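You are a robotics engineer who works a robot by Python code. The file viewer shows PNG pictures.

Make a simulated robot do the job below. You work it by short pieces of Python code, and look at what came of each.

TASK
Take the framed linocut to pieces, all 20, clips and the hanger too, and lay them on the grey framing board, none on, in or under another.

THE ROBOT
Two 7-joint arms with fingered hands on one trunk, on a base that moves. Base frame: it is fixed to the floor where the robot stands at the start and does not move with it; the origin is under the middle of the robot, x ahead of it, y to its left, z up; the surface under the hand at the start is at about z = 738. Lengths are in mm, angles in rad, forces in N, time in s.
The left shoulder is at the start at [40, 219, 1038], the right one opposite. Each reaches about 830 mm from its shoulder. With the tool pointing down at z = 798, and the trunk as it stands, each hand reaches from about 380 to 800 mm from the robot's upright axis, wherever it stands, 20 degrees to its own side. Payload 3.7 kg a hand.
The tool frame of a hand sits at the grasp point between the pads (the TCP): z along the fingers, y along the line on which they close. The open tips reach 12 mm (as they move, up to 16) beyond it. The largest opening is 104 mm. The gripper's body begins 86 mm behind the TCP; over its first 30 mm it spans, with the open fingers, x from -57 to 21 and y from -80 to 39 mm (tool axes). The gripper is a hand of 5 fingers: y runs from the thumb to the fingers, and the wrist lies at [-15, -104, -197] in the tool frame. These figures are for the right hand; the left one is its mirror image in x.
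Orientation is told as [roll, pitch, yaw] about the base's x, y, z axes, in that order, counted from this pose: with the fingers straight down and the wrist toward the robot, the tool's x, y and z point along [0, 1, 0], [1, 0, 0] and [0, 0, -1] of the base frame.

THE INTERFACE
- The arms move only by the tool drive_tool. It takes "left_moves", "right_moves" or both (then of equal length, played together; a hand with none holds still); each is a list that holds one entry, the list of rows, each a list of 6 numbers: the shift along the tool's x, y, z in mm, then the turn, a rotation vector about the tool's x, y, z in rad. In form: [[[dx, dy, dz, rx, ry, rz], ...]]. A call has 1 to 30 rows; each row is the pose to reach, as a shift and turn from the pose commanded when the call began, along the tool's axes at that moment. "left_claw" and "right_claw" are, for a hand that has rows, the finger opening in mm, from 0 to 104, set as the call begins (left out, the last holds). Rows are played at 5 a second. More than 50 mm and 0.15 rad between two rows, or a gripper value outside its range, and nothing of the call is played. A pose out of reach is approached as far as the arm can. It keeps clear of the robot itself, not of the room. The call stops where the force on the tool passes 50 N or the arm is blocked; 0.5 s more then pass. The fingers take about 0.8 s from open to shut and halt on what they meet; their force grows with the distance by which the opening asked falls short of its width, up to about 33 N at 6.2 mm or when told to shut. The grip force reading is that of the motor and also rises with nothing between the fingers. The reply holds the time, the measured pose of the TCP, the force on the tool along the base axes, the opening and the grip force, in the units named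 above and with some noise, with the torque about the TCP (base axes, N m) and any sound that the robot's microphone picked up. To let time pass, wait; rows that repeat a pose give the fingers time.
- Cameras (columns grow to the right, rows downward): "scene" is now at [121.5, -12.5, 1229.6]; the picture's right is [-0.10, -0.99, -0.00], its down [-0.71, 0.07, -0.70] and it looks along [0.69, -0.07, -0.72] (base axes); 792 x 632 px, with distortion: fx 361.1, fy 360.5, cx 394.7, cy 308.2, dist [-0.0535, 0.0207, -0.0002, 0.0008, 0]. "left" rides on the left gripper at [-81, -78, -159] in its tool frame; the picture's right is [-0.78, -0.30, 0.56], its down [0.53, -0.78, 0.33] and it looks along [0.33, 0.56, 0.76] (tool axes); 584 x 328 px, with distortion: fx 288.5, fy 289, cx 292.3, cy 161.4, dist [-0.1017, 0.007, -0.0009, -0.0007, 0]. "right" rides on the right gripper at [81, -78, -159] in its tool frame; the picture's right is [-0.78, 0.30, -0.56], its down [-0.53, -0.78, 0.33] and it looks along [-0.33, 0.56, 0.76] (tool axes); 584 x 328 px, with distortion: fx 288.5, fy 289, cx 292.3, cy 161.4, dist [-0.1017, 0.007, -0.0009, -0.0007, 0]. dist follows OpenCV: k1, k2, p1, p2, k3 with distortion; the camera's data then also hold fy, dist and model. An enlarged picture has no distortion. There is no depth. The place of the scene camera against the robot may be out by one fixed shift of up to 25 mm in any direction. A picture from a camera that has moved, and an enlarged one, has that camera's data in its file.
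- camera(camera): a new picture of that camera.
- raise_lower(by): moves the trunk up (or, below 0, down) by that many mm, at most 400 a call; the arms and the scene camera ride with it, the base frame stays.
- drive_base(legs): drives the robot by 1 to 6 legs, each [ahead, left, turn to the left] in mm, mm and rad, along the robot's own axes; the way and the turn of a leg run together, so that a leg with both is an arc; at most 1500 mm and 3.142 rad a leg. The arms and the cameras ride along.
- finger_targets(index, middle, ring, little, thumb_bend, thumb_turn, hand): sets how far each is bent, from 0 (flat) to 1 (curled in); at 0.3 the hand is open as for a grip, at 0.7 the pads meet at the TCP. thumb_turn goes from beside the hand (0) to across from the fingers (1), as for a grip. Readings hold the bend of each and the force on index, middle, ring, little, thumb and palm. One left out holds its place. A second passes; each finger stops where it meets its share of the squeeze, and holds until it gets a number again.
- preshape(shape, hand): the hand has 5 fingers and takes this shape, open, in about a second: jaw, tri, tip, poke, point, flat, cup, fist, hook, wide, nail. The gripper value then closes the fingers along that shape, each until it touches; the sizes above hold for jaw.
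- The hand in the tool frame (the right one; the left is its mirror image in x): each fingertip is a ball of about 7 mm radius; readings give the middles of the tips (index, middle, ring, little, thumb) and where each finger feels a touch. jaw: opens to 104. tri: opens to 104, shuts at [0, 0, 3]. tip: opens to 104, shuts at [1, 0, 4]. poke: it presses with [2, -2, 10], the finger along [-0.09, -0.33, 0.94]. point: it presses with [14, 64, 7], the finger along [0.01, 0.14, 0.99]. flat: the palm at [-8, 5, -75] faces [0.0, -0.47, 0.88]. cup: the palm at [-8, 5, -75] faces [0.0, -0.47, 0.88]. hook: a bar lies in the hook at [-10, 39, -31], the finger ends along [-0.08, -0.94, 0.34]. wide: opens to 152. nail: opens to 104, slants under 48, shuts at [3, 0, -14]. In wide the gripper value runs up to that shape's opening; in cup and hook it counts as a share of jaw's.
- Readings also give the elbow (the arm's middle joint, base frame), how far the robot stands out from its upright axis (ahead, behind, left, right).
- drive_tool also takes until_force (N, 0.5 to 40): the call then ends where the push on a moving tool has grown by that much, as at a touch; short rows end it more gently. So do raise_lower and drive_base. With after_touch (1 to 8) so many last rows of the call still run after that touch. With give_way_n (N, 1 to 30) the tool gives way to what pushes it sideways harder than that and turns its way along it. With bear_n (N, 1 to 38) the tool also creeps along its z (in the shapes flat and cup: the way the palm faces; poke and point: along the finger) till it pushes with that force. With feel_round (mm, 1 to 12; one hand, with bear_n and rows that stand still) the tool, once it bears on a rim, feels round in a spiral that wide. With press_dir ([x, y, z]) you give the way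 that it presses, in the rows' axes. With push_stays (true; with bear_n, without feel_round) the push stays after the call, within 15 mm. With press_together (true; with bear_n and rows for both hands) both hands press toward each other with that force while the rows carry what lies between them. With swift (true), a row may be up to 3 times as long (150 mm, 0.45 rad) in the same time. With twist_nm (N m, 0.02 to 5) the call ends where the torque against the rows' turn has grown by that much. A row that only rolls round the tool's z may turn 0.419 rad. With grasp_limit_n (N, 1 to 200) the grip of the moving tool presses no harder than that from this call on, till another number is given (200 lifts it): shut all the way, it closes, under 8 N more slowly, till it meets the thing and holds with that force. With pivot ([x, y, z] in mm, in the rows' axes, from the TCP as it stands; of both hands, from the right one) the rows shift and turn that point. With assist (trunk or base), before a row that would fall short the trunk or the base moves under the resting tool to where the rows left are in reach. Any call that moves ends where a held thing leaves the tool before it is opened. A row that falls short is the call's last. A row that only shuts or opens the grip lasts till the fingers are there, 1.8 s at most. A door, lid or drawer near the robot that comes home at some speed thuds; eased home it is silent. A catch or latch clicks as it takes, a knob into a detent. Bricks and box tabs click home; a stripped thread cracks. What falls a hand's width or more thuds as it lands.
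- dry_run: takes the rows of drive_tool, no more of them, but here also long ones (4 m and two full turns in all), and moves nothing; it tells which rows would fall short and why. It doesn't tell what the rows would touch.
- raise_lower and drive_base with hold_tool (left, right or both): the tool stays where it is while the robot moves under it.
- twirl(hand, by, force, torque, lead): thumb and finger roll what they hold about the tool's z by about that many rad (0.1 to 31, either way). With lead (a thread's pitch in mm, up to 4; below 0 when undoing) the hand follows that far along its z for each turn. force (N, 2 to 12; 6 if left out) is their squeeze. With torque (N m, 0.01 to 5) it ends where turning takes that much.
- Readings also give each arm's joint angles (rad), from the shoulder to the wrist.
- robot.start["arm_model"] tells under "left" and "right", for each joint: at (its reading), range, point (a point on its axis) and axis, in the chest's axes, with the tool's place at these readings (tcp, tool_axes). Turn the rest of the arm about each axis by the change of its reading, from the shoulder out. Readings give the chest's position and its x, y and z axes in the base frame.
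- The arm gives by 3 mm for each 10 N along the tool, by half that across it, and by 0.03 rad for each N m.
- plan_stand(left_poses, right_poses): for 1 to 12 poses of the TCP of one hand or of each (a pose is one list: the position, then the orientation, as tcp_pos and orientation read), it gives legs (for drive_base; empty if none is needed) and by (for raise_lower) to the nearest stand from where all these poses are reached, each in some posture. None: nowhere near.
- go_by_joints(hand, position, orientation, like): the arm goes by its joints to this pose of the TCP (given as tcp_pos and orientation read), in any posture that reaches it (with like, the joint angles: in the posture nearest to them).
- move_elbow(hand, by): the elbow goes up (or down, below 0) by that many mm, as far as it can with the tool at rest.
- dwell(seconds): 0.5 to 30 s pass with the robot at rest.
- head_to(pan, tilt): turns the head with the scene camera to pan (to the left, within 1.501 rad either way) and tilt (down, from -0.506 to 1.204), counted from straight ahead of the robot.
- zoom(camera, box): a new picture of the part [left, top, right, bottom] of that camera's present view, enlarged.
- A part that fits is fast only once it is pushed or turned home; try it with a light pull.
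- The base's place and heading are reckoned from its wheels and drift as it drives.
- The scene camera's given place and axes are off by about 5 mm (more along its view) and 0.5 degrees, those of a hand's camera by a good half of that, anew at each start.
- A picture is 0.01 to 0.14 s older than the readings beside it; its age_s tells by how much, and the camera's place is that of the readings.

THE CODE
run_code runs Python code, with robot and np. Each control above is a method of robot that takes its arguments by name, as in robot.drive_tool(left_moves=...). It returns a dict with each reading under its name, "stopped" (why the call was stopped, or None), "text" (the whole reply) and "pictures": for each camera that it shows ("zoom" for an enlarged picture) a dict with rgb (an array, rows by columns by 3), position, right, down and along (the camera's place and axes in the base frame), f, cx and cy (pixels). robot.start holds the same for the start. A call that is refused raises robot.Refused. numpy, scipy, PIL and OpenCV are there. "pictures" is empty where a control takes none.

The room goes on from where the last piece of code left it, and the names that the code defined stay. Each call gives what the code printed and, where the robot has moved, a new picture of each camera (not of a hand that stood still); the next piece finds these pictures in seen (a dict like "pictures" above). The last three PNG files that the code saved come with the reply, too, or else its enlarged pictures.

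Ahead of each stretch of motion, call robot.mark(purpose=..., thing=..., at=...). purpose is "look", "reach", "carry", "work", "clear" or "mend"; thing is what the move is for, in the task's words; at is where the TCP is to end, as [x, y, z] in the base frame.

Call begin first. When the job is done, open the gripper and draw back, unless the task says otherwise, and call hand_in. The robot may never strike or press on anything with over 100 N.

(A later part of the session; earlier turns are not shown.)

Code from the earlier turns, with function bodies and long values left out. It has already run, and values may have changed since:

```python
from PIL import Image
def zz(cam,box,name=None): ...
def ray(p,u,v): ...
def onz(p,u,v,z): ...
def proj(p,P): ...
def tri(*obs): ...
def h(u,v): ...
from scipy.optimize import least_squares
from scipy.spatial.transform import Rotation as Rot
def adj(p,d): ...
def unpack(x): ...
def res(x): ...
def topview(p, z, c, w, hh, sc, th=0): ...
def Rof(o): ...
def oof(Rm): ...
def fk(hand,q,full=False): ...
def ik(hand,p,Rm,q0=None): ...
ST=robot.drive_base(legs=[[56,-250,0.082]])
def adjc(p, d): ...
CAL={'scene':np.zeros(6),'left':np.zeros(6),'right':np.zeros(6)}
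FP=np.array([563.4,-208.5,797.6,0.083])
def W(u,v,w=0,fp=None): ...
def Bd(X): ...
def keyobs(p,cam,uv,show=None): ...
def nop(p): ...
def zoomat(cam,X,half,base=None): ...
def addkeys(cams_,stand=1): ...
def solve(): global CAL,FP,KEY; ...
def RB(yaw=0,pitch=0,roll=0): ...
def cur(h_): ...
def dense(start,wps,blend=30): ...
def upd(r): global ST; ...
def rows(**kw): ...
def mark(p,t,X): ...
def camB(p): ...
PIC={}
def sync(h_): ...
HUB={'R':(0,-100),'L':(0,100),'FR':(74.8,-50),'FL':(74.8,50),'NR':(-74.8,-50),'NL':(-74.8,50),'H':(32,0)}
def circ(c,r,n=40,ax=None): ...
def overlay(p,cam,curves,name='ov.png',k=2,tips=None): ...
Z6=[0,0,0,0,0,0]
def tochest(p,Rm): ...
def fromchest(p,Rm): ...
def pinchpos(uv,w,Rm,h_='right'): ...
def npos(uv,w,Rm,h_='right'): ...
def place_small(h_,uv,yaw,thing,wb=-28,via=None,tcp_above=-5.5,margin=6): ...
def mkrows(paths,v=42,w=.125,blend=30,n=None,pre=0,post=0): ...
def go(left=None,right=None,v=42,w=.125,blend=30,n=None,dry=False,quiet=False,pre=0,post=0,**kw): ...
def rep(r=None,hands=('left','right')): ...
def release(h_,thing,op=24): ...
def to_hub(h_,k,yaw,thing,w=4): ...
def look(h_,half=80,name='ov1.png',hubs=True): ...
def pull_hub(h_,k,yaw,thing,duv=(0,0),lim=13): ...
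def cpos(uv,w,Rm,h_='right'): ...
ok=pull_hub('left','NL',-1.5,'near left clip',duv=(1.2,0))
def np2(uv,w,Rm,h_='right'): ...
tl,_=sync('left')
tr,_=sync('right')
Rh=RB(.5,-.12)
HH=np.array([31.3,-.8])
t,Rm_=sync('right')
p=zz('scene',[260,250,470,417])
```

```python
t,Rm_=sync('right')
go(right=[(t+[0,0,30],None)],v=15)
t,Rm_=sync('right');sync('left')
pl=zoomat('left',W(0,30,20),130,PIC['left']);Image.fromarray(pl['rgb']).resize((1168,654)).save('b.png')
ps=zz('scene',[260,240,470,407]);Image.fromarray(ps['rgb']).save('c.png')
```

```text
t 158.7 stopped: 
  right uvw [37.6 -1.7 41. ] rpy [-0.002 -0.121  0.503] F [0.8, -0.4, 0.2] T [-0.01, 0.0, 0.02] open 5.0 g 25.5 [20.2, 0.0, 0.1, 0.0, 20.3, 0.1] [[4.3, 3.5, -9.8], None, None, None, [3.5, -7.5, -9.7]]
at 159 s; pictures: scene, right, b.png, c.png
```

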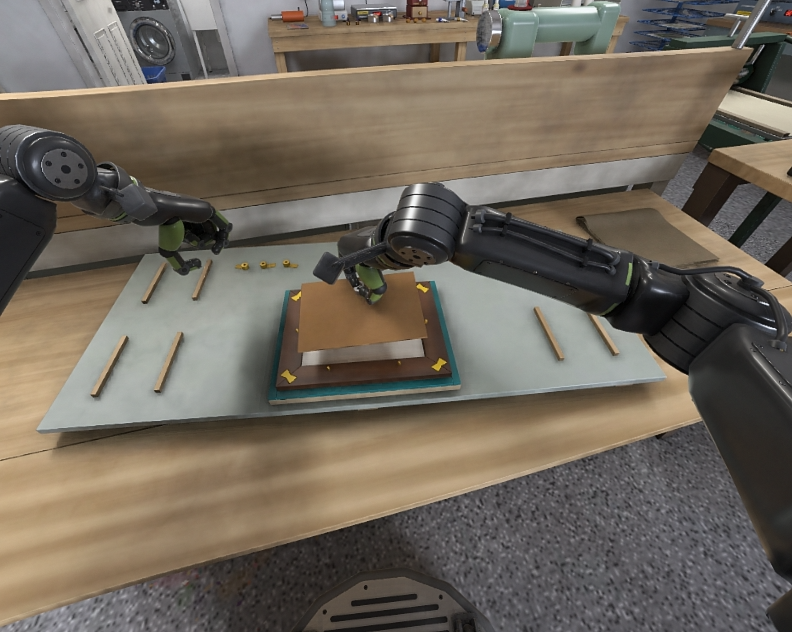

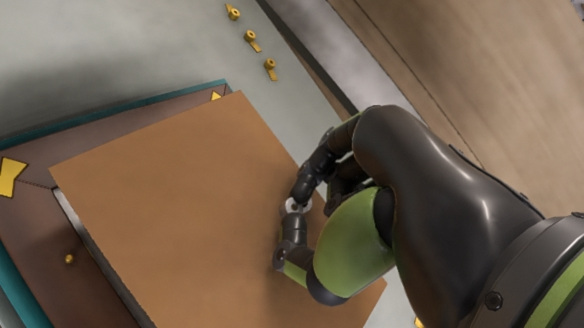

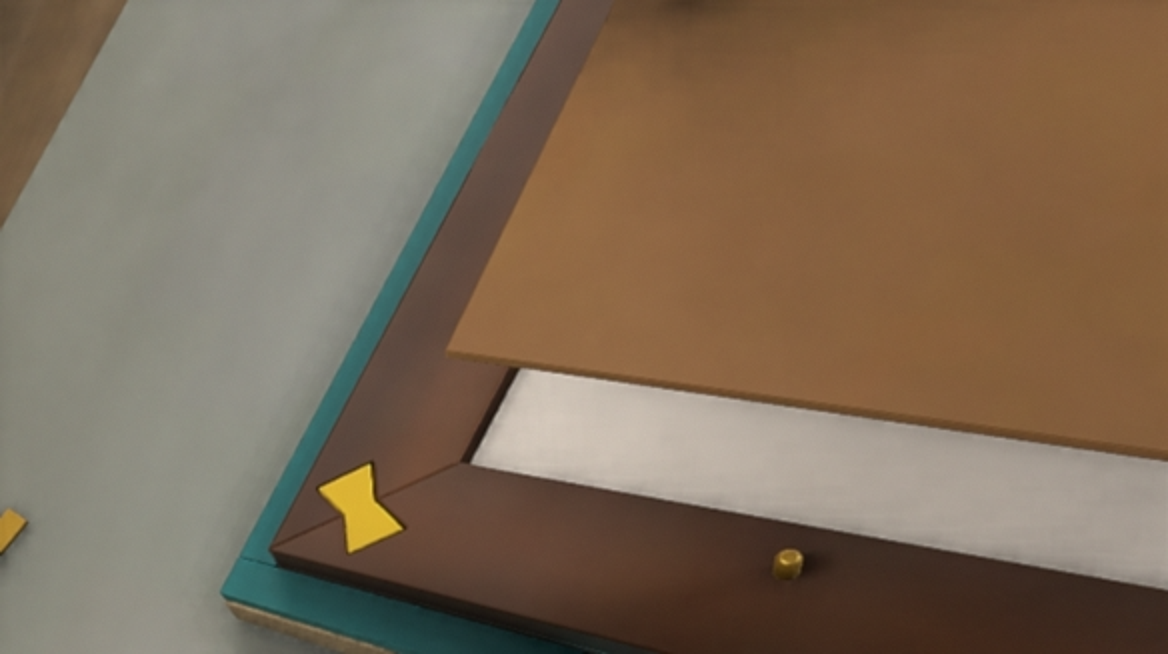

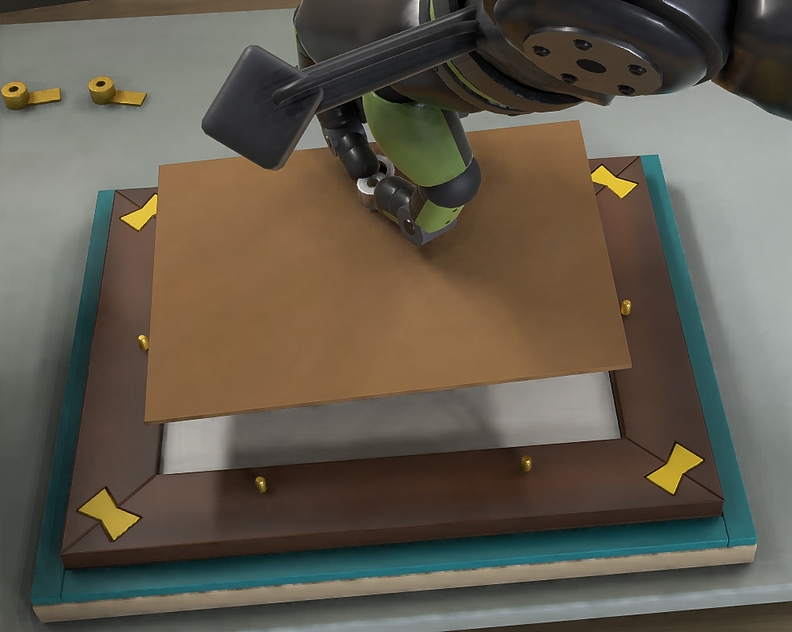

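```python
def fitrect(obs,a,b,x0,free=False):
    # obs: (cam picture adjusted, (su,sv), (px,py)); pose = centre in board coords + rotvec
    def pts(x,s):
        aa,bb=(x[6:8] if free else (a,b))
        d=x[:3]+Rot.from_rotvec(x[3:6]).apply([s[0]*aa/2,s[1]*bb/2,0]); return W(*d)
    def f(x):
        r=[]
        for q,s,px in obs:
            X=pts(x,s); r+=list((proj(q,X)[0]-px)/q['f']*np.linalg.norm(X-q['position']))
        return r
    s=least_squares(f,np.r_[x0,a,b] if free else x0); return s.x,np.round(s.fun,1)
qs=adjc(ps,CAL['scene']); qr=adjc(PIC['right'],CAL['right']); ql=adjc(pl,CAL['left'])
ob=[(qs,(1,1),(160,165)),(qs,(1,-1),(579,121)),(qs,(-1,1),(145,419)),(qs,(-1,-1),(631,365)),(qr,(1,1),(241,90)),(qr,(-1,1),(49,166)),(qr,(1,-1),(387,281)),(ql,(1,1),h(447,350))]
x,e=fitrect(ob,127,178,np.r_[0,0,45,0,0,0.],True); print(x,e)
BK=x
```

```text
[  0.481   0.851  43.043  -0.033  -0.073   0.024 127.809 177.317] [-0.6 -1.  -0.8 -0.8 -0.7 -0.1 -0.2 -0.8  0.7  0.4  0.   1.3 -0.9  1.6  0.   0.7]
at 159 s; pictures: none, as the robot has not moved
```

```python
def Rb2w(Rm): 
    Z=Rot.from_euler('z',FP[3]).as_matrix(); return Z@Rm@Z.T
def objmove(h_,x,c,yaw=0,rv=None):
    # hand pose that takes the held thing from pose x (board coords) to centre c, level, given yaw
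    t,Rm=cur(h_); D=Rot.from_euler('z',yaw).as_matrix()@(Rot.from_rotvec(rv).as_matrix() if rv is not None else np.eye(3))@Rot.from_rotvec(x[3:6]).as_matrix().T
    D=Rb2w(D); return W(*c)+D@(t-W(*x[:3])),D@Rm
mark('reach','backing board (hold it down)',W(160,110,20))
upd(robot.preshape(shape='point',hand='left')); print(ST['left_fingertips'])
sync('left');sync('right')
Rp=RB(-1.0,-.1); PT=np.array([-14,64,7.])
def ppos(uvw,Rm=Rp): return W(*uvw)-Rm@PT
a=objmove('right',BK,(184,0,38)); b=objmove('right',BK,(184,0,-15)); c=objmove('right',BK,(184,0,-32))
print(go(right=[a,b,c],left=[(ppos((195,41,20)),Rp),(ppos((195,41,-26)),Rp)],dry=True))
```

```text
[[-14.4, 66.3, -1.9], [10.0, -7.4, -55.8], [25.9, -10.4, -56.9], [37.8, -11.3, -62.2], [-17.0, 34.2, -28.1]]
every row is in reach
left fingertips at the last pose, as now bent (base frame): [[755.0, -146.0, 781.0], [727.0, -70.0, 826.0], [738.0, -58.0, 828.0], [746.0, -49.0, 833.0], [731.0, -122.0, 804.0]]
right fingertips at the last pose, as now bent (base frame): [[788.0, -182.0, 777.0], [784.0, -203.0, 821.0], [790.0, -219.0, 826.0], [795.0, -230.0, 830.0], [770.0, -196.0, 777.0]]
at 160 s; pictures: scene, left
```

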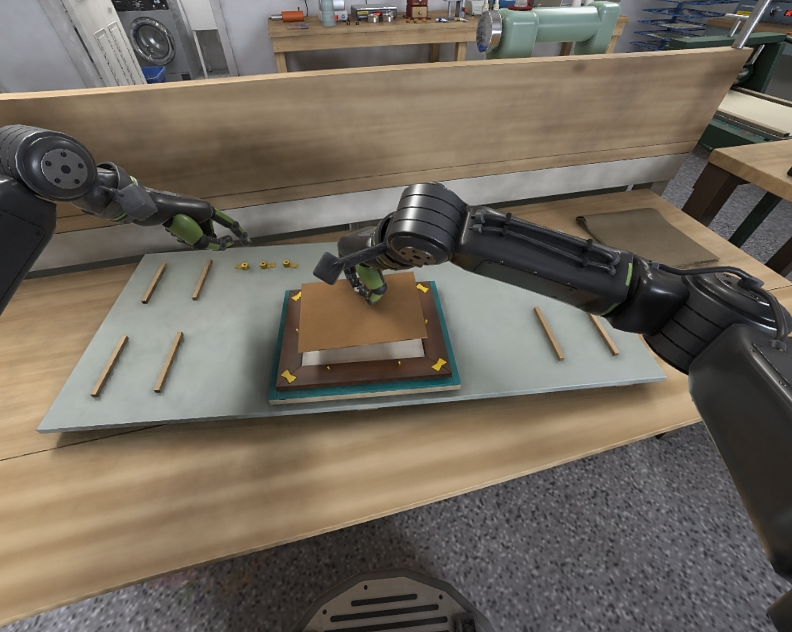

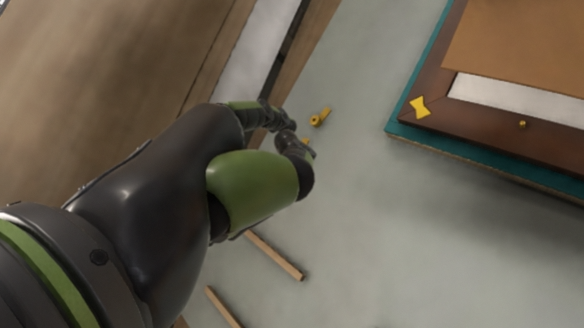

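```python
mark('carry','backing board',c[0])
go(right=[a,b],left=[(ppos((175,115,30)),Rp)],v=28,blend=20)
sync('right')
go(right=[c],v=3,until_force=2)
t,_=sync('right');print(Bd(t));sync('left')
ps=zz('scene',[250,215,480,398]);Image.fromarray(ps['rgb']).save('c.png')
pl=zoomat('left',W(184,0,-25),150,PIC['left']);Image.fromarray(pl['rgb']).resize((1168,654)).save('b.png')
```

```text
t 163.5 stopped: 
  left uvw [154.  177.3  30.5] rpy [ 0.    -0.096 -0.998] F [0.6, -0.3, 0.1] T [0.05, -0.01, 0.01] open 95.8 g 0.1 [0.0, 0.0, 0.0, 0.1, 0.0, 0.1] 
  right uvw [220.3  -5.1 -19.7] rpy [ 0.062 -0.073  0.471] F [0.2, 0.2, -0.2] T [0.01, -0.01, 0.0] open 4.9 g 25.1 [20.7, 0.0, 0.1, 0.0, 20.7, 0.0] [[3.7, 4.0, -9.9], None, None, None, [3.6, -7.6, -10.9]]
t 165.2 stopped: stopped in row 6 (right hand): the force on the tool changed by as much as was asked; the 
  right uvw [220.8  -3.6 -30.2] rpy [ 0.063 -0.072  0.47 ] F [1.0, 0.3, 1.7] T [-0.02, 0.02, -0.01] open 4.9 g 25.2 [21.7, 0.0, 0.0, 0.0, 21.0, 0.0] [[4.4, 4.6, -9.1], None, None, None, [2.7, -8.6, -9.6]]
[219.5    -4.461 -27.325]
at 165 s; pictures: scene, right, left, c.png, b.png
```

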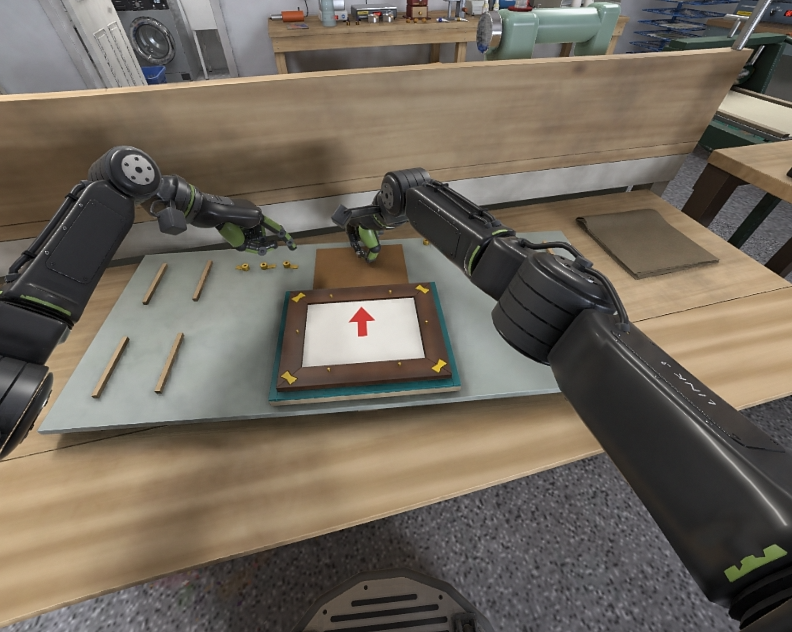

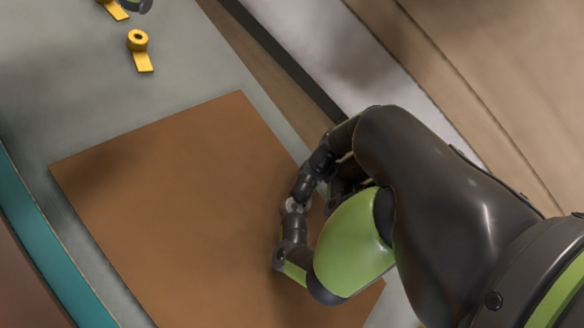

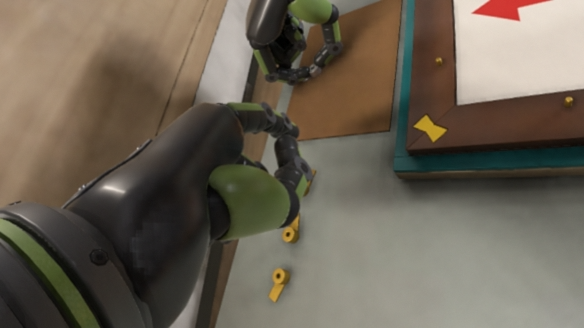

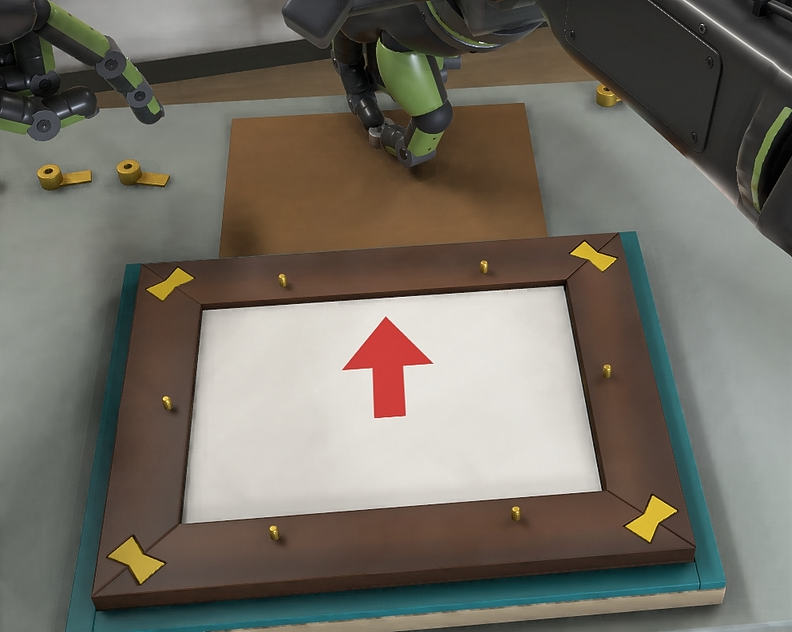

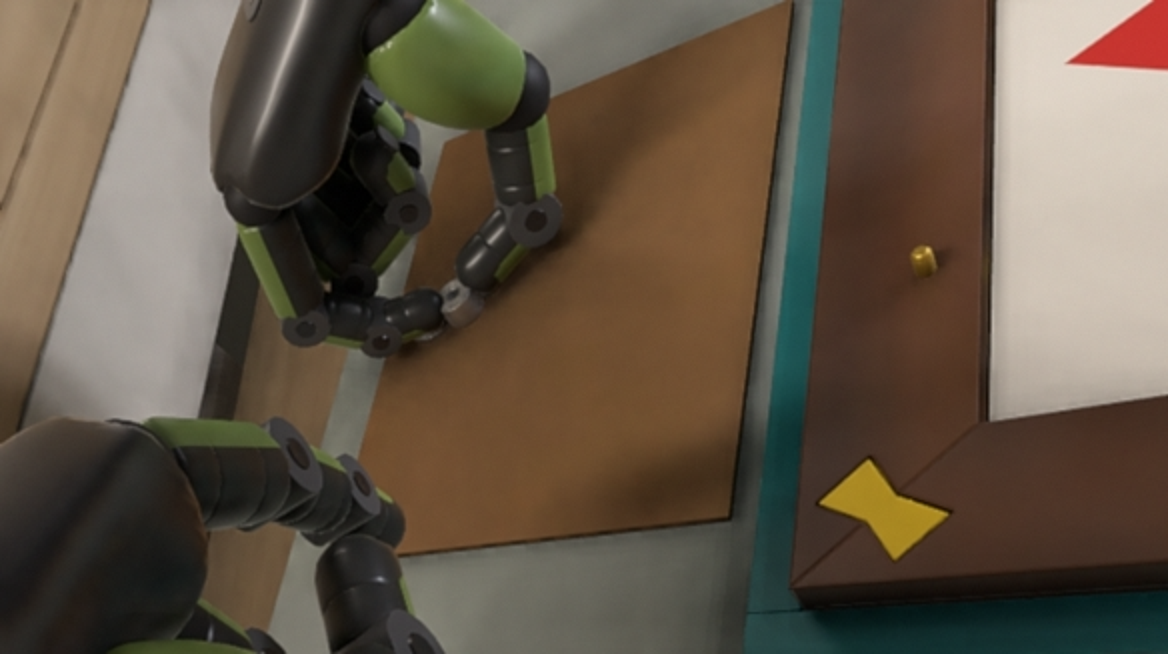

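```python
sync('left'); PT=np.array([-14.4,65,6.])
mark('work','backing board (hold it down)',ppos((195,42,-24)))
go(left=[(ppos((195,44,5)),Rp),(ppos((195,42,-14)),Rp)],v=25,blend=20)
sync('left')
go(left=[(ppos((195,42,-30)),Rp)],v=3,until_force=3)
rows(left_moves=[[Z6]*4],bear_n=12,push_stays=True)
t,Rm_=sync('right')
mark('work','hanger',t+[0,0,15])
r=go(right=[(t+[0,0,15],None)],v=2,until_force=10)
print(ST['left_ft_force'])
look('right',hubs=False)
sync('left');pl=zoomat('left',W(205,10,-25),100,PIC['left']);Image.fromarray(pl['rgb']).resize((1168,654)).save('b.png')
```

```text
t 166.8 stopped: 
  left uvw [171.5 103.2 -16.2] rpy [ 0.    -0.096 -0.998] F [-0.8, 0.4, -0.9] T [0.0, -0.01, -0.03] open 95.8 g 0.1 [0.0, 0.0, 0.0, 0.0, 0.1, 0.0] 
t 168.6 stopped: stopped in row 5 (left hand): the force on the tool changed by as much as was asked; the c
  left uvw [172.2 105.3 -25.3] rpy [ 0.002 -0.106 -1.001] F [-0.3, 0.5, 2.2] T [-0.11, -0.1, -0.01] open 0.0 g 0.0 [1.8, 0.0, 0.1, 0.1, 0.1, 0.1] [[-14.1, 62.8, 6.4], None, None, None, None]
t 169.9 stopped: 
  left uvw [173.9 104.4 -30. ] rpy [ 0.002 -0.123 -1.003] F [-2.9, 2.7, 8.7] T [-0.52, -0.26, -0.05] open 96.0 g 0.1 [8.4, 0.0, 0.0, 0.0, 0.0, 0.0] [[-14.8, 63.9, 3.9], None, None, None, None]
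  > left_mean force: [-2.1, 1.65, 6.44]
t 172.6 stopped: 
  right uvw [219.6  -5.  -15.3] rpy [ 0.06  -0.071  0.472] F [0.1, 0.6, -0.6] T [-0.01, 0.04, 0.02] open 4.2 g 25.1 [20.4, 0.0, 0.1, 0.0, 20.5, 0.0] [[3.7, 4.9, -8.7], None, None, None, [3.8, -8.1, -9.4]]
  > heard: pop
[-3.0, 2.1, 10.7]
at 173 s; pictures: scene, right, left, ov1.png, b.png
```

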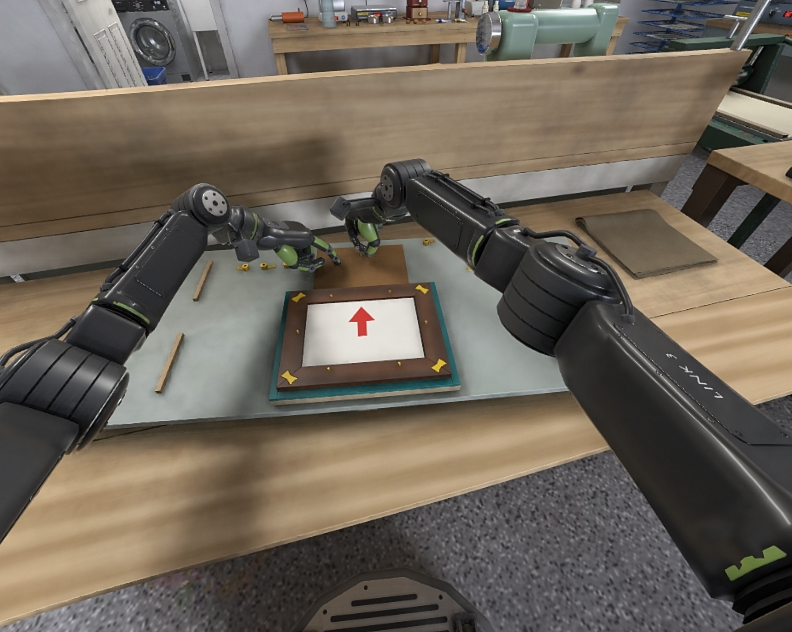

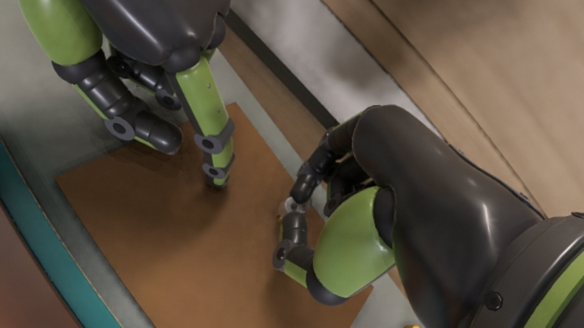

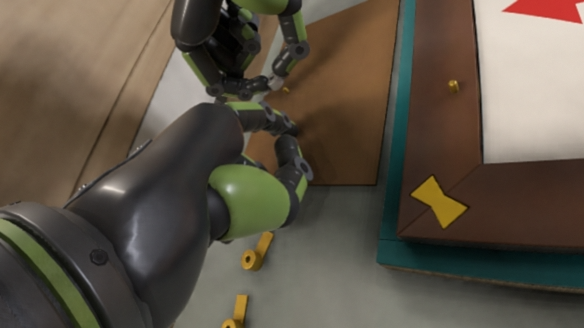

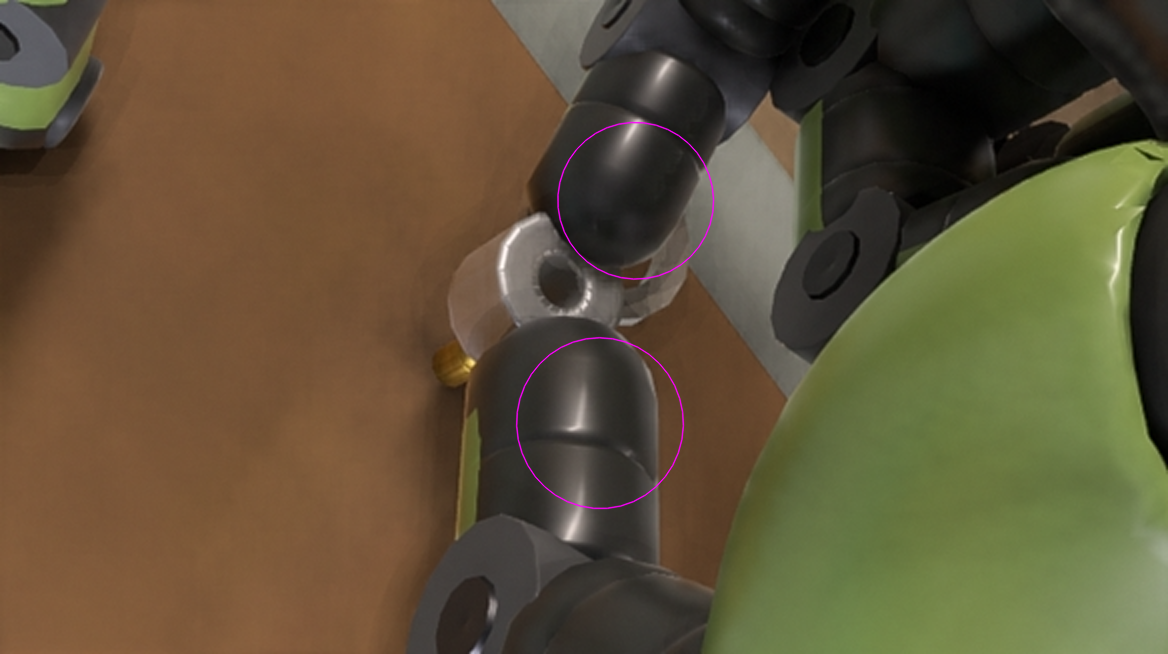

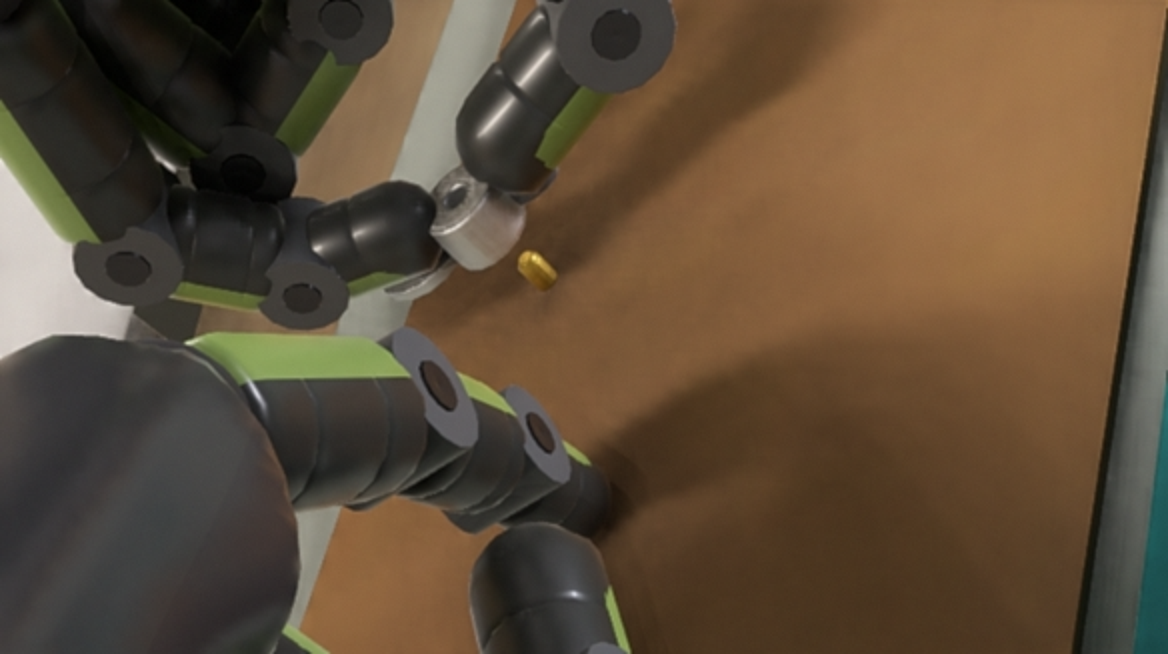

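```python
sc_=robot.camera(camera='scene')['pictures']['scene']
pa=zoomat('scene',W(-95,-115,-10),30,sc_);Image.fromarray(pa['rgb']).save('a.png')
pb=zoomat('scene',W(70,-90,0),30,sc_);Image.fromarray(pb['rgb']).save('b.png')
sync('left');pc=zoomat('left',W(90,112,-10),85,PIC['left']);Image.fromarray(pc['rgb']).resize((1168,654)).save('c.png')
```

```text
at 173 s; pictures: a.png, b.png, c.png
```

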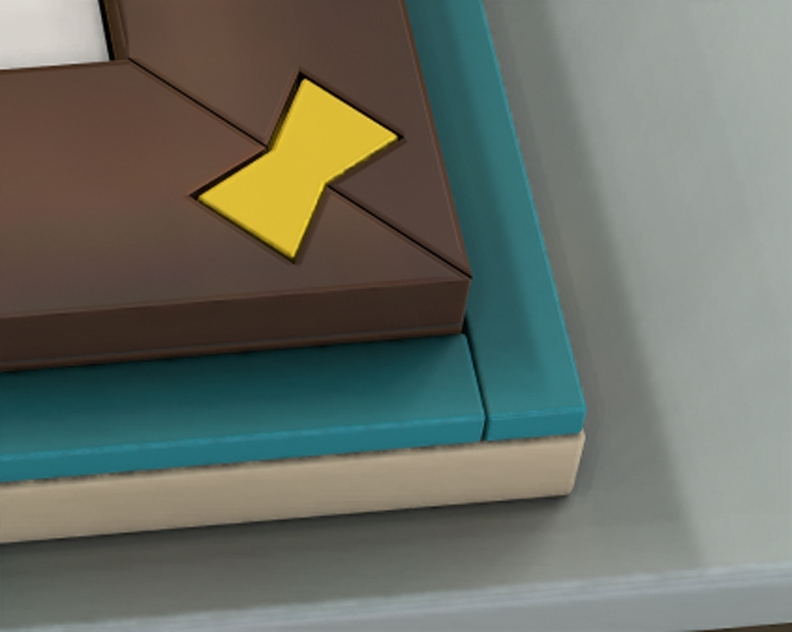

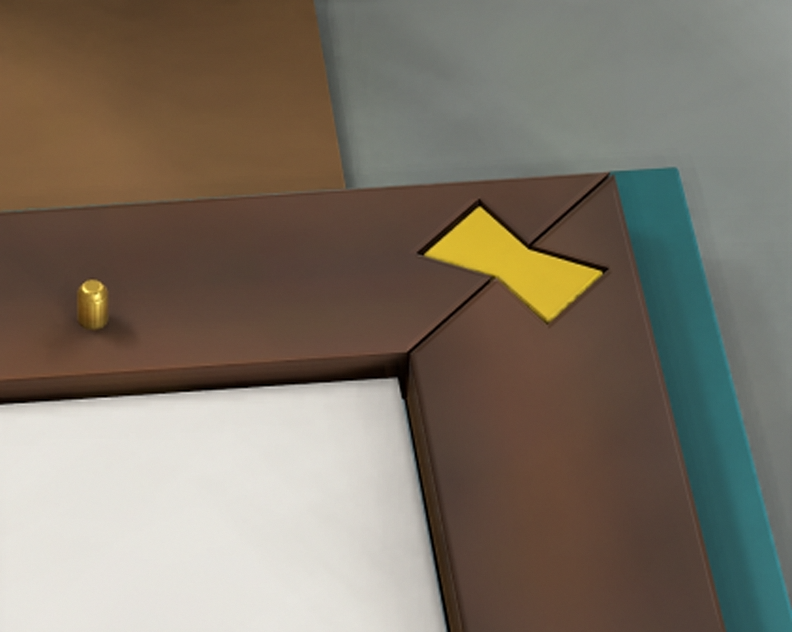

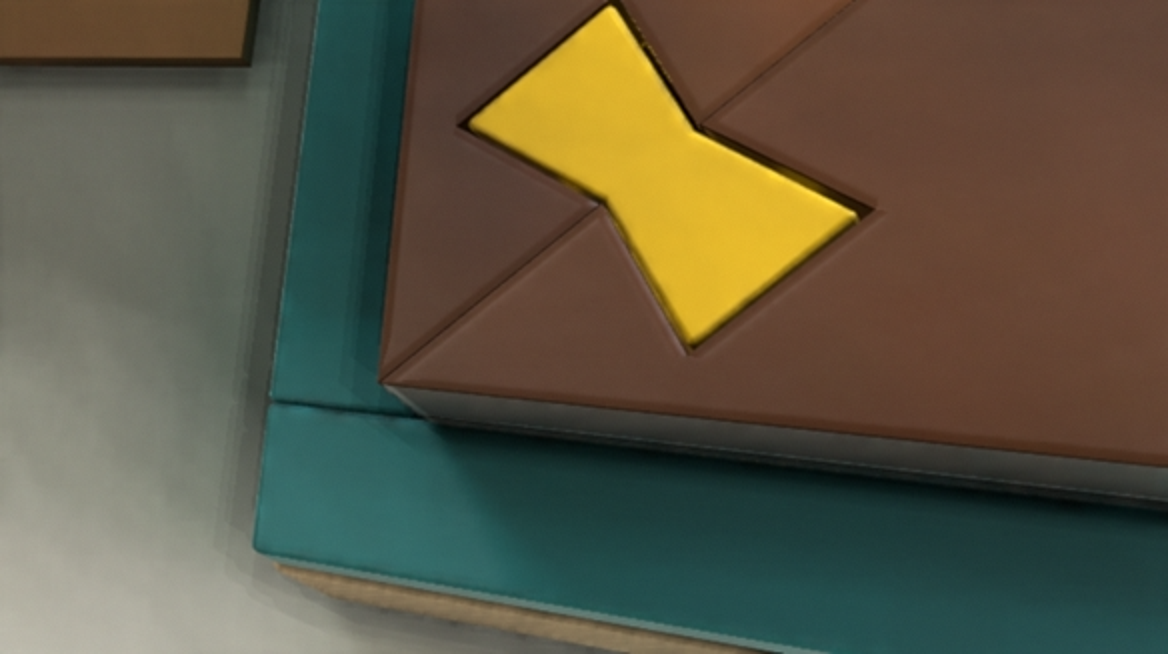

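```python
def onplane(q,px,axis,val):
    o,d=ray(q,*px); ob=Bd(o); db=Bd(o+d)-ob; return ob+db*(val-ob[axis])/db[axis]
qa=adjc(pa,CAL['scene']); qb=adjc(pb,CAL['scene']); qc=adjc(pc,CAL['left'])
c=onplane(qa,(470,277),2,0); print('rail corner',c)
print('rail side line',onplane(qa,(463,325),0,c[0]),'fence inner top',onplane(qa,(463,334),0,c[0]-.7))
for wf in(-9,-10,-11):
    f=onplane(qa,(583,405),2,wf); print(wf,'fence corner',f,'fence bottom',onplane(qa,(583,431),0,f[0]),'ply bottom',onplane(qa,(572,493),0,f[0]))
i=onplane(qb,(410,352),2,0); print('inner corner',i,'print edge',[onplane(qb,(398,378),0,i[0]-g) for g in(0,.5,1,1.5)])
p0=onplane(qb,(93,325),2,0); print('pin',p0,onplane(qb,(93,288),0,p0[0]))
c=onplane(qc,h(383,381),2,0); print(c,onplane(qc,h(432,421),1,c[1]))
for px in[(612,4),(468,123),(605,199),(693,347),(860,216),(696,129)]: print(onplane(qc,h(*px),2,0))
```

```text
rail corner [ -96.541 -121.551    0.   ]
rail side line [ -96.541 -121.864   -9.28 ] fence inner top [ -97.241 -121.796   -9.95 ]
-9 fence corner [-107.766 -132.475   -9.   ] fence bottom [-107.766 -133.18   -14.256] ply bottom [-107.766 -133.656  -26.918]
-10 fence corner [-107.163 -132.745  -10.   ] fence bottom [-107.163 -133.452  -15.268] ply bottom [-107.163 -133.928  -27.959]
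-11 fence corner [-106.561 -133.016  -11.   ] fence bottom [-106.561 -133.724  -16.28 ] ply bottom [-106.561 -134.201  -29.   ]
inner corner [ 64.25  -89.866  -0.   ] print edge [array([ 64.25 , -88.471,  -4.587]), array([ 63.75 , -88.386,  -4.09 ]), array([ 63.25 , -88.301,  -3.593]), array([ 62.75 , -88.216,  -3.096])]
pin [ 73.216 -49.435   0.   ] [ 73.216 -49.495   6.62 ]
[ 97.649 120.243   0.   ] [ 97.964 120.243 -11.539]
[84.602 92.75   0.   ]
[ 93.501 101.602   0.   ]
[ 84.399 106.769   0.   ]
[ 78.935 116.115   0.   ]
[ 70.096 107.212   0.   ]
[ 79.169 101.778   0.   ]
at 173 s; pictures: none, as the robot has not moved
```

```python
tl,_=sync('left'); tr,Rr=sync('right')
hub=tr+Rr@np.array([3.5,-1.5,-6]); print(Bd(hub))
def hp(u,v,w): return W(u,v,w)-Rr@np.array([3.5,-1.5,-6])
mark('carry','hanger',hp(178,-135,-26))
go(left=[(tl+[0,0,65],None),(W(0,20,70),RB(0))],right=[(tr+[0,0,22],None),(hp(178,-135,10),Rr),(hp(178,-135,-18),Rr)],blend=25,v=35)
sync('right')
go(right=[(hp(178,-135,-32),Rr)],v=3,until_force=1.5)
t,_=sync('right');print(Bd(t+Rr@np.array([3.5,-1.5,-6])))
release('right','hanger',op=22)
mark('reach','long rails (hold them down)',W(0,0,-6))
upd(robot.preshape(shape='wide',hand='left')); print(ST['left_fingertips'],ST['left_opening'])
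look('right',hubs=False)
```

```text
[215.381  -1.936  -8.031]
t 176.3 stopped: 
  left uvw [ 0.8 17.4 61.9] rpy [ 0.028  0.011 -0.001] F [-0.4, -0.2, 0.2] T [0.01, -0.01, 0.01] open 0.2 g 0.1 [0.1, 0.0, 0.1, 0.0, 0.1, 0.0] 
  right uvw [ 182.4 -136.4  -26.8] rpy [ 0.062 -0.073  0.471] F [-0.1, 0.1, -0.6] T [0.01, 0.0, -0.04] open 4.3 g 25.2 [20.0, 0.0, 0.0, 0.0, 20.1, 0.0] [[5.5, 5.2, -8.7], None, None, None, [3.6, -8.7, -10.0]]
t 177.5 stopped: stopped in row 3 (right hand): the force on the tool changed by as much as was asked; the 
  right uvw [ 181.5 -137.5  -31.1] rpy [ 0.064 -0.073  0.47 ] F [0.4, 0.4, 1.2] T [0.01, 0.01, 0.02] open 4.3 g 25.3 [20.1, 0.0, 0.1, 0.0, 20.7, 0.0] [[4.6, 4.3, -9.1], None, None, None, [3.7, -8.3, -8.7]]
[ 178.069 -134.535  -22.324]
[[-5.6, 81.7, -14.2], [11.0, 78.6, -11.1], [28.6, 77.2, -13.3], [44.8, 68.5, -28.5], [-4.1, -80.2, -11.4]] 127.1
at 180 s; pictures: scene, right, left, ov1.png
```

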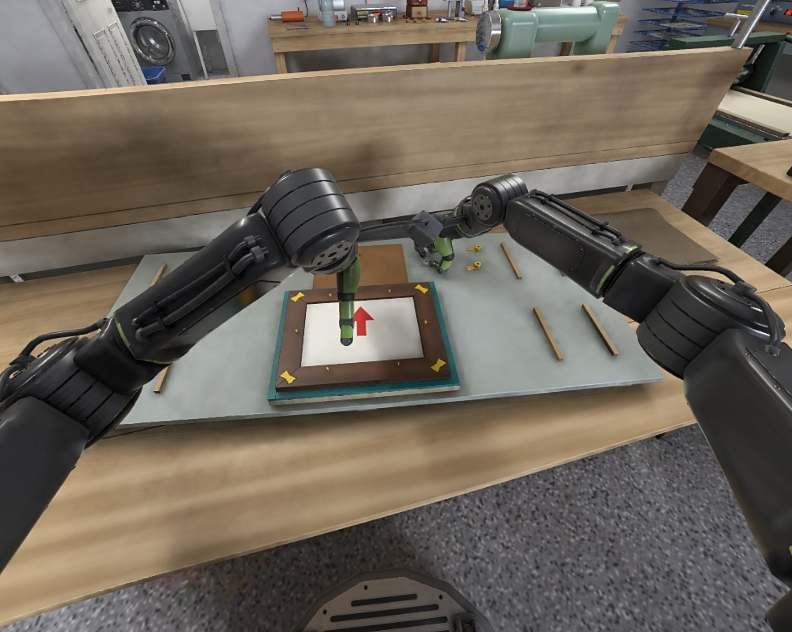

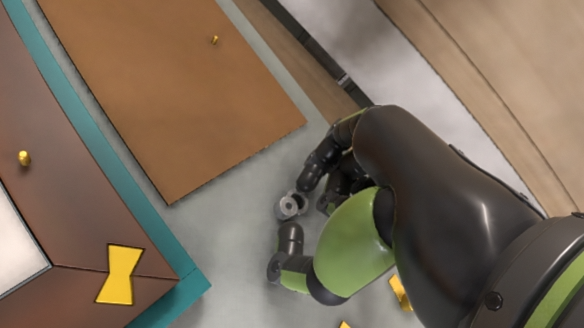

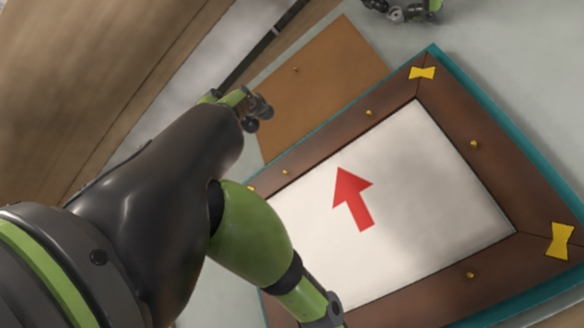

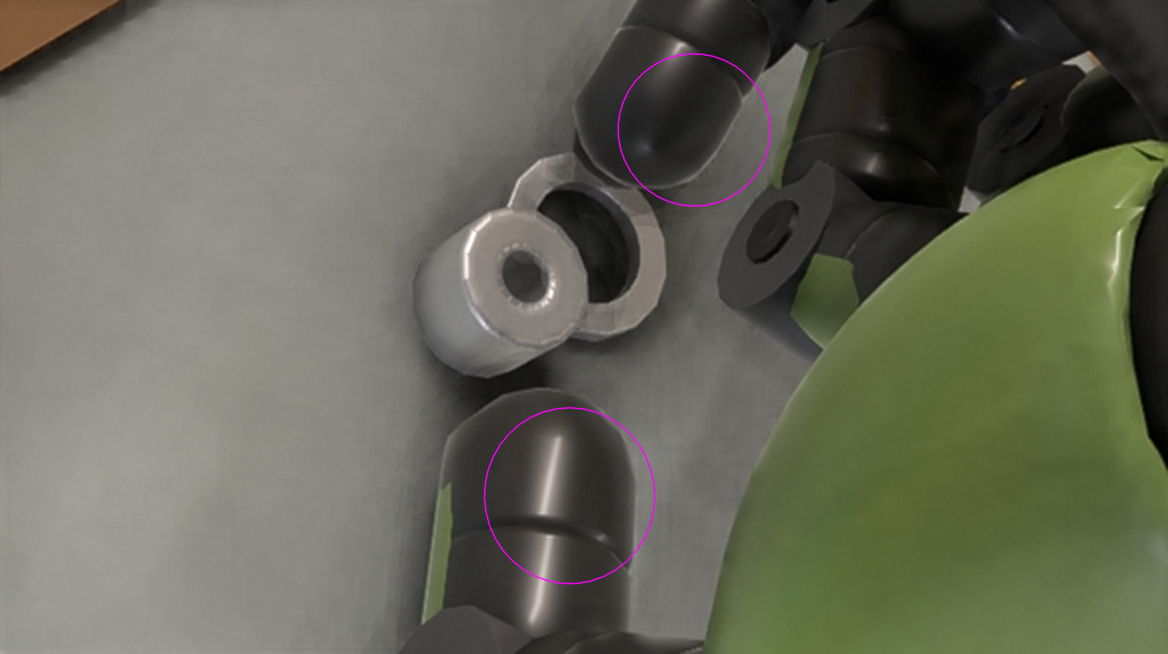

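```python
tl,_=sync('left'); tr,_=sync('right')
Rq=RB(np.pi/2,-.15)
print(go(right=[(tr+[0,0,50],None),(np2((0,-105.5),35,Rq),Rq),(np2((0,-105.5),10,Rq),Rq)],left=[(W(0,2,6),RB(0))],dry=True))
mark('reach','right short rail',np2((0,-105.5),-6,Rq))
go(right=[(tr+[0,0,55],None),(np2((0,-105.5),40,Rq),Rq),(np2((0,-105.5),12,Rq),Rq)],left=[(W(0,2,6),RB(0))],blend=30,right_claw=42)
sync('left'); print(ST['left_fingertips'],ST['right_fingertips'])
mark('work','long rails (hold them down)',W(0,2,-6))
go(left=[(W(0,2,-12),RB(0))],v=3,until_force=3)
rows(left_moves=[[Z6]*5],bear_n=20,push_stays=True)
print(ST['left_fingertips'])
t,_=sync('right'); p=zoomat('right',t+[0,0,0],110,PIC['right'])
rail=np.array([W(64,-89.7),W(-64,-89.7),W(-96,-121.5),W(96,-121.5),W(64,-89.7)])
overlay(p,'right',[rail],'ov1.png',tips='right')
sync('left'); p=zoomat('left',W(0,-105,0),130,PIC['left']); overlay(p,'left',[rail],'ov2.png',tips='right')
```

```text
every row is in reach
left fingertips at the last pose, as now bent (base frame): [[645.0, -199.0, 818.0], [645.0, -182.0, 817.0], [643.0, -165.0, 821.0], [635.0, -148.0, 840.0], [479.0, -208.0, 816.0]]
right fingertips at the last pose, as now bent (base frame): [[574.0, -291.0, 818.0], [587.0, -317.0, 848.0], [603.0, -319.0, 855.0], [614.0, -320.0, 861.0], [577.0, -328.0, 813.0]]
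t 183.2 stopped: 
  left uvw [-1.3  2.5  4. ] rpy [ 0.003  0.002 -0.002] F [-0.8, 0.8, -0.4] T [0.03, -0.01, -0.01] open 151.6 g 0.1 [0.0, 0.0, 0.0, 0.0, 0.0, 0.0] 
  right uvw [   4.5 -104.2    2.3] rpy [ 0.002 -0.144  1.573] F [-0.3, -0.2, 0.3] T [0.01, -0.02, -0.01] open 41.4 g 0.0 [0.0, 0.0, 0.0, 0.0, 0.1, 0.1] 
[[-5.6, 81.7, -14.2], [10.5, 83.3, -13.0], [27.4, 84.0, -17.0], [45.5, 78.0, -38.5], [0.0, -84.9, -14.7]] [[1.0, 28.1, -14.1], [-8.9, -3.1, -46.7], [-24.7, -6.7, -55.3], [-35.2, -8.0, -62.4], [0.5, -29.1, -15.0]]
t 185.1 stopped: stopped in row 6 (left hand): the force on the tool changed by as much as was asked; the c
  left uvw [ 1.3  3.6 -7.6] rpy [ 0.001 -0.006  0.001] F [0.9, -0.4, 0.3] T [0.07, -0.09, 0.0] open 151.8 g 0.2 [0.0, 0.7, 0.1, 0.1, 0.1, 0.1] [None, [8.3, 87.4, -5.6], None, None, None]
t 186.2 stopped: 
  left uvw [  2.2   2.5 -10.2] rpy [-0.005 -0.018  0.001] F [-1.8, 1.4, 20.4] T [0.08, 0.02, 0.06] open 151.9 g 0.0 [0.8, 8.9, 0.0, 0.1, 10.8, 0.0] [[-6.4, 82.5, -10.2], [9.5, 88.5, -7.2], None, None, [0.3, -84.8, -11.1]]
  > left_mean force: [-1.34, 0.72, 13.13]
[[-5.4, 83.4, -15.6], [11.5, 84.9, -15.4], [27.4, 84.0, -17.0], [45.5, 78.0, -38.5], [0.1, -85.5, -17.1]]
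at 186 s; pictures: scene, right, left, ov1.png, ov2.png
```

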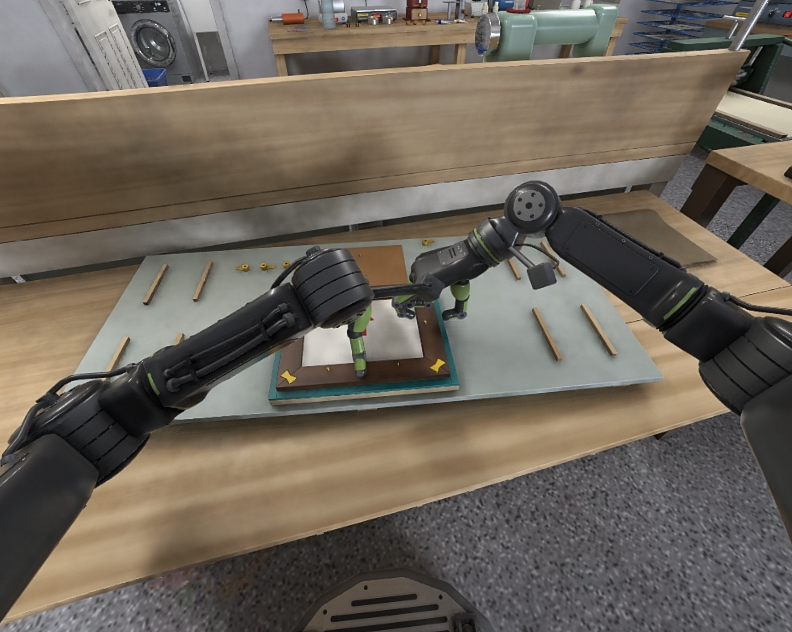

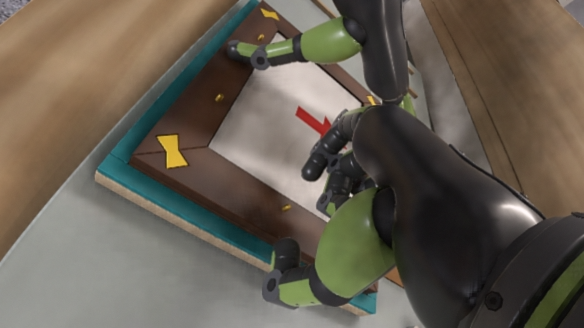

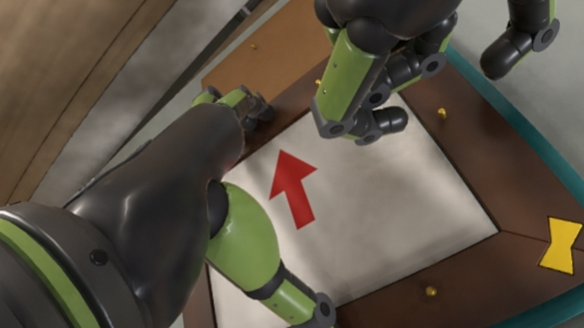

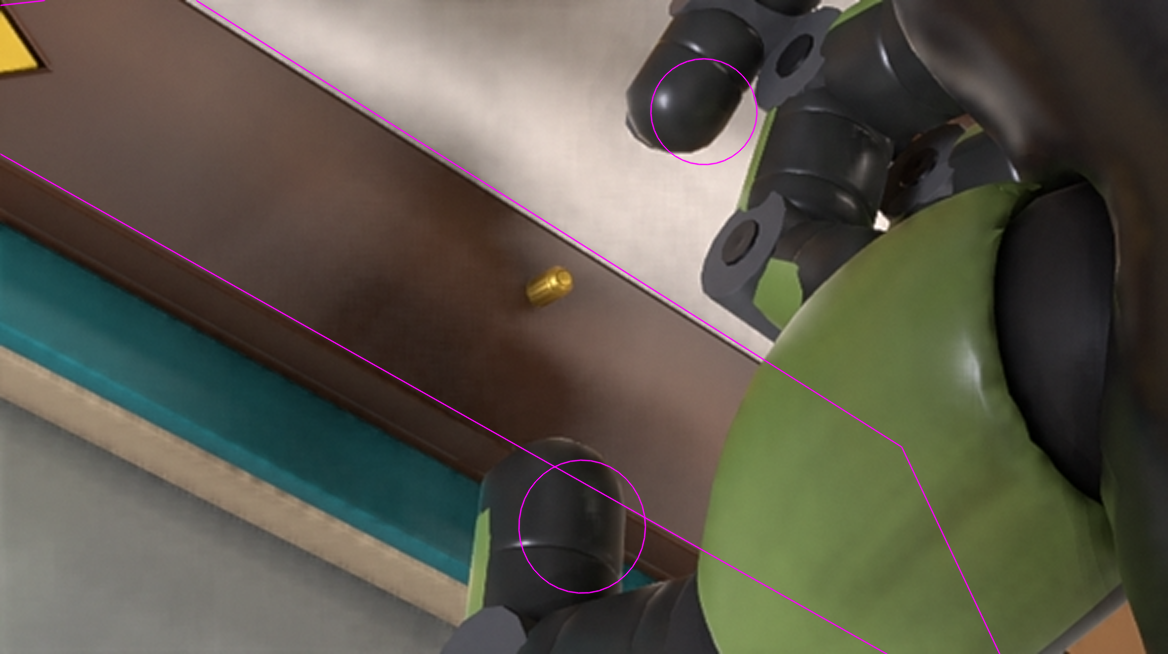

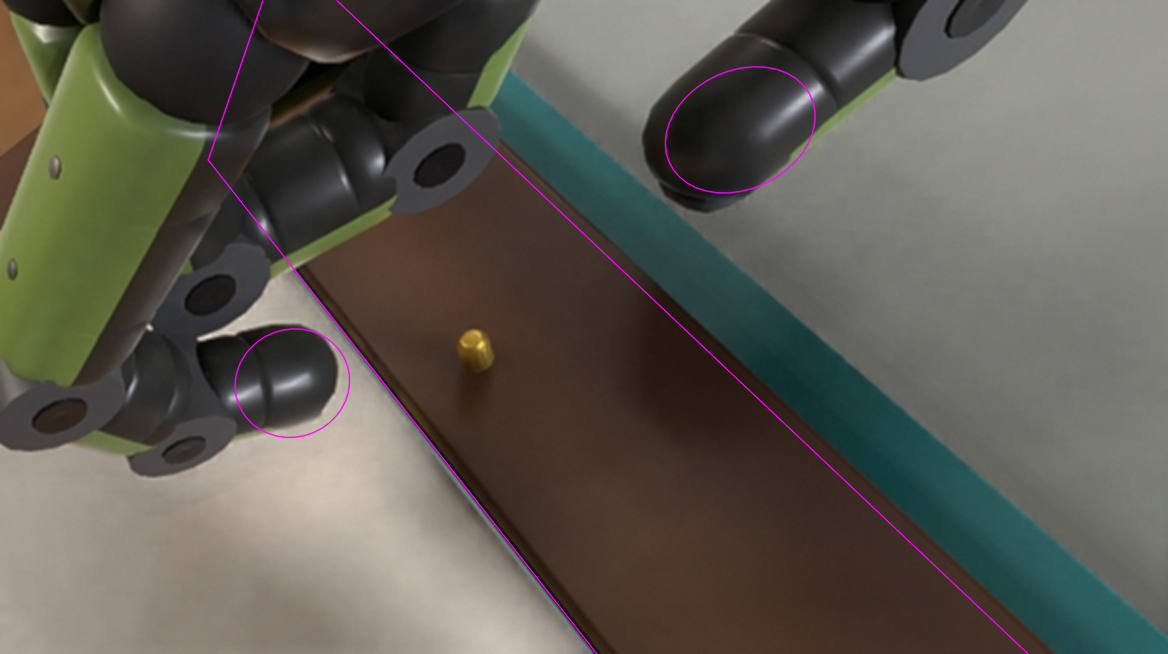

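```python
Rq=RB(np.pi/2,-.13); sync('right')
go(right=[(np2((-1,-105),-2,Rq),Rq)],v=8)
sync('right')
go(right=[(np2((-1,-105),-13,Rq),Rq)],v=2.5,until_force=2)
t,Rm_=sync('right'); print(Bd(t+Rm_@np.array([3.1,-.8,-5.8])))
mark('work','right short rail',t+[0,0,20])
rows(right_moves=[[Z6]*4],right_claw=0,bear_n=3,grasp_limit_n=30)
t,Rm_=sync('right'); print(Bd(t+Rm_@np.array([3.1,-.8,-5.8])),ST['right_fingertips'],[Bd(t+Rm_@np.array(x)) for x in ST['right_touch'] if x])
p=zoomat('right',t+[0,0,0],90,PIC['right']); overlay(p,'right',[],'ov1.png')
sync('left'); p=zoomat('left',W(0,-105,0),90,PIC['left']); overlay(p,'left',[],'ov2.png')
```

```text
t 187.8 stopped: 
  right uvw [   5.6 -104.5  -10.4] rpy [-0.002 -0.125  1.571] F [0.2, -0.5, -0.3] T [0.05, 0.02, -0.02] open 41.4 g 0.1 [0.1, 0.0, 0.0, 0.0, 0.0, 0.0] 
t 189.0 stopped: stopped in row 3 (right hand): the force on the tool changed by as much as was asked; the 
  right uvw [   7.1 -103.1  -12. ] rpy [-0.002 -0.125  1.571] F [0.4, 0.1, 1.2] T [0.03, 0.01, 0.02] open 42.3 g 0.0 [0.8, 0.0, 0.1, 0.0, 0.1, 0.0] [[5.3, 25.3, -6.0], None, None, None, None]
[   2.359 -106.487   -3.87 ]
t 191.3 stopped: 
  right uvw [   5.9 -104.1  -12. ] rpy [-0.003 -0.124  1.573] F [0.5, -1.0, 1.8] T [-0.08, -0.01, 0.05] open 25.1 g 13.9 [14.8, 0.0, 0.0, 0.1, 14.7, 0.0] [[0.3, 14.0, -8.2], None, None, None, [-2.3, -17.7, -6.7]]
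  > right_mean force: [0.64, -0.33, 3.67]
[   2.939 -106.131   -4.085] [[2.6, 19.3, -12.5], [-8.7, -3.2, -52.3], [-24.7, -6.9, -60.4], [-37.4, -6.9, -65.9], [1.7, -23.9, -13.9]] [array([  5.696, -91.733,   0.13 ]), array([   8.378, -123.001,   -5.257])]
at 191 s; pictures: scene, right, ov1.png, ov2.png
```

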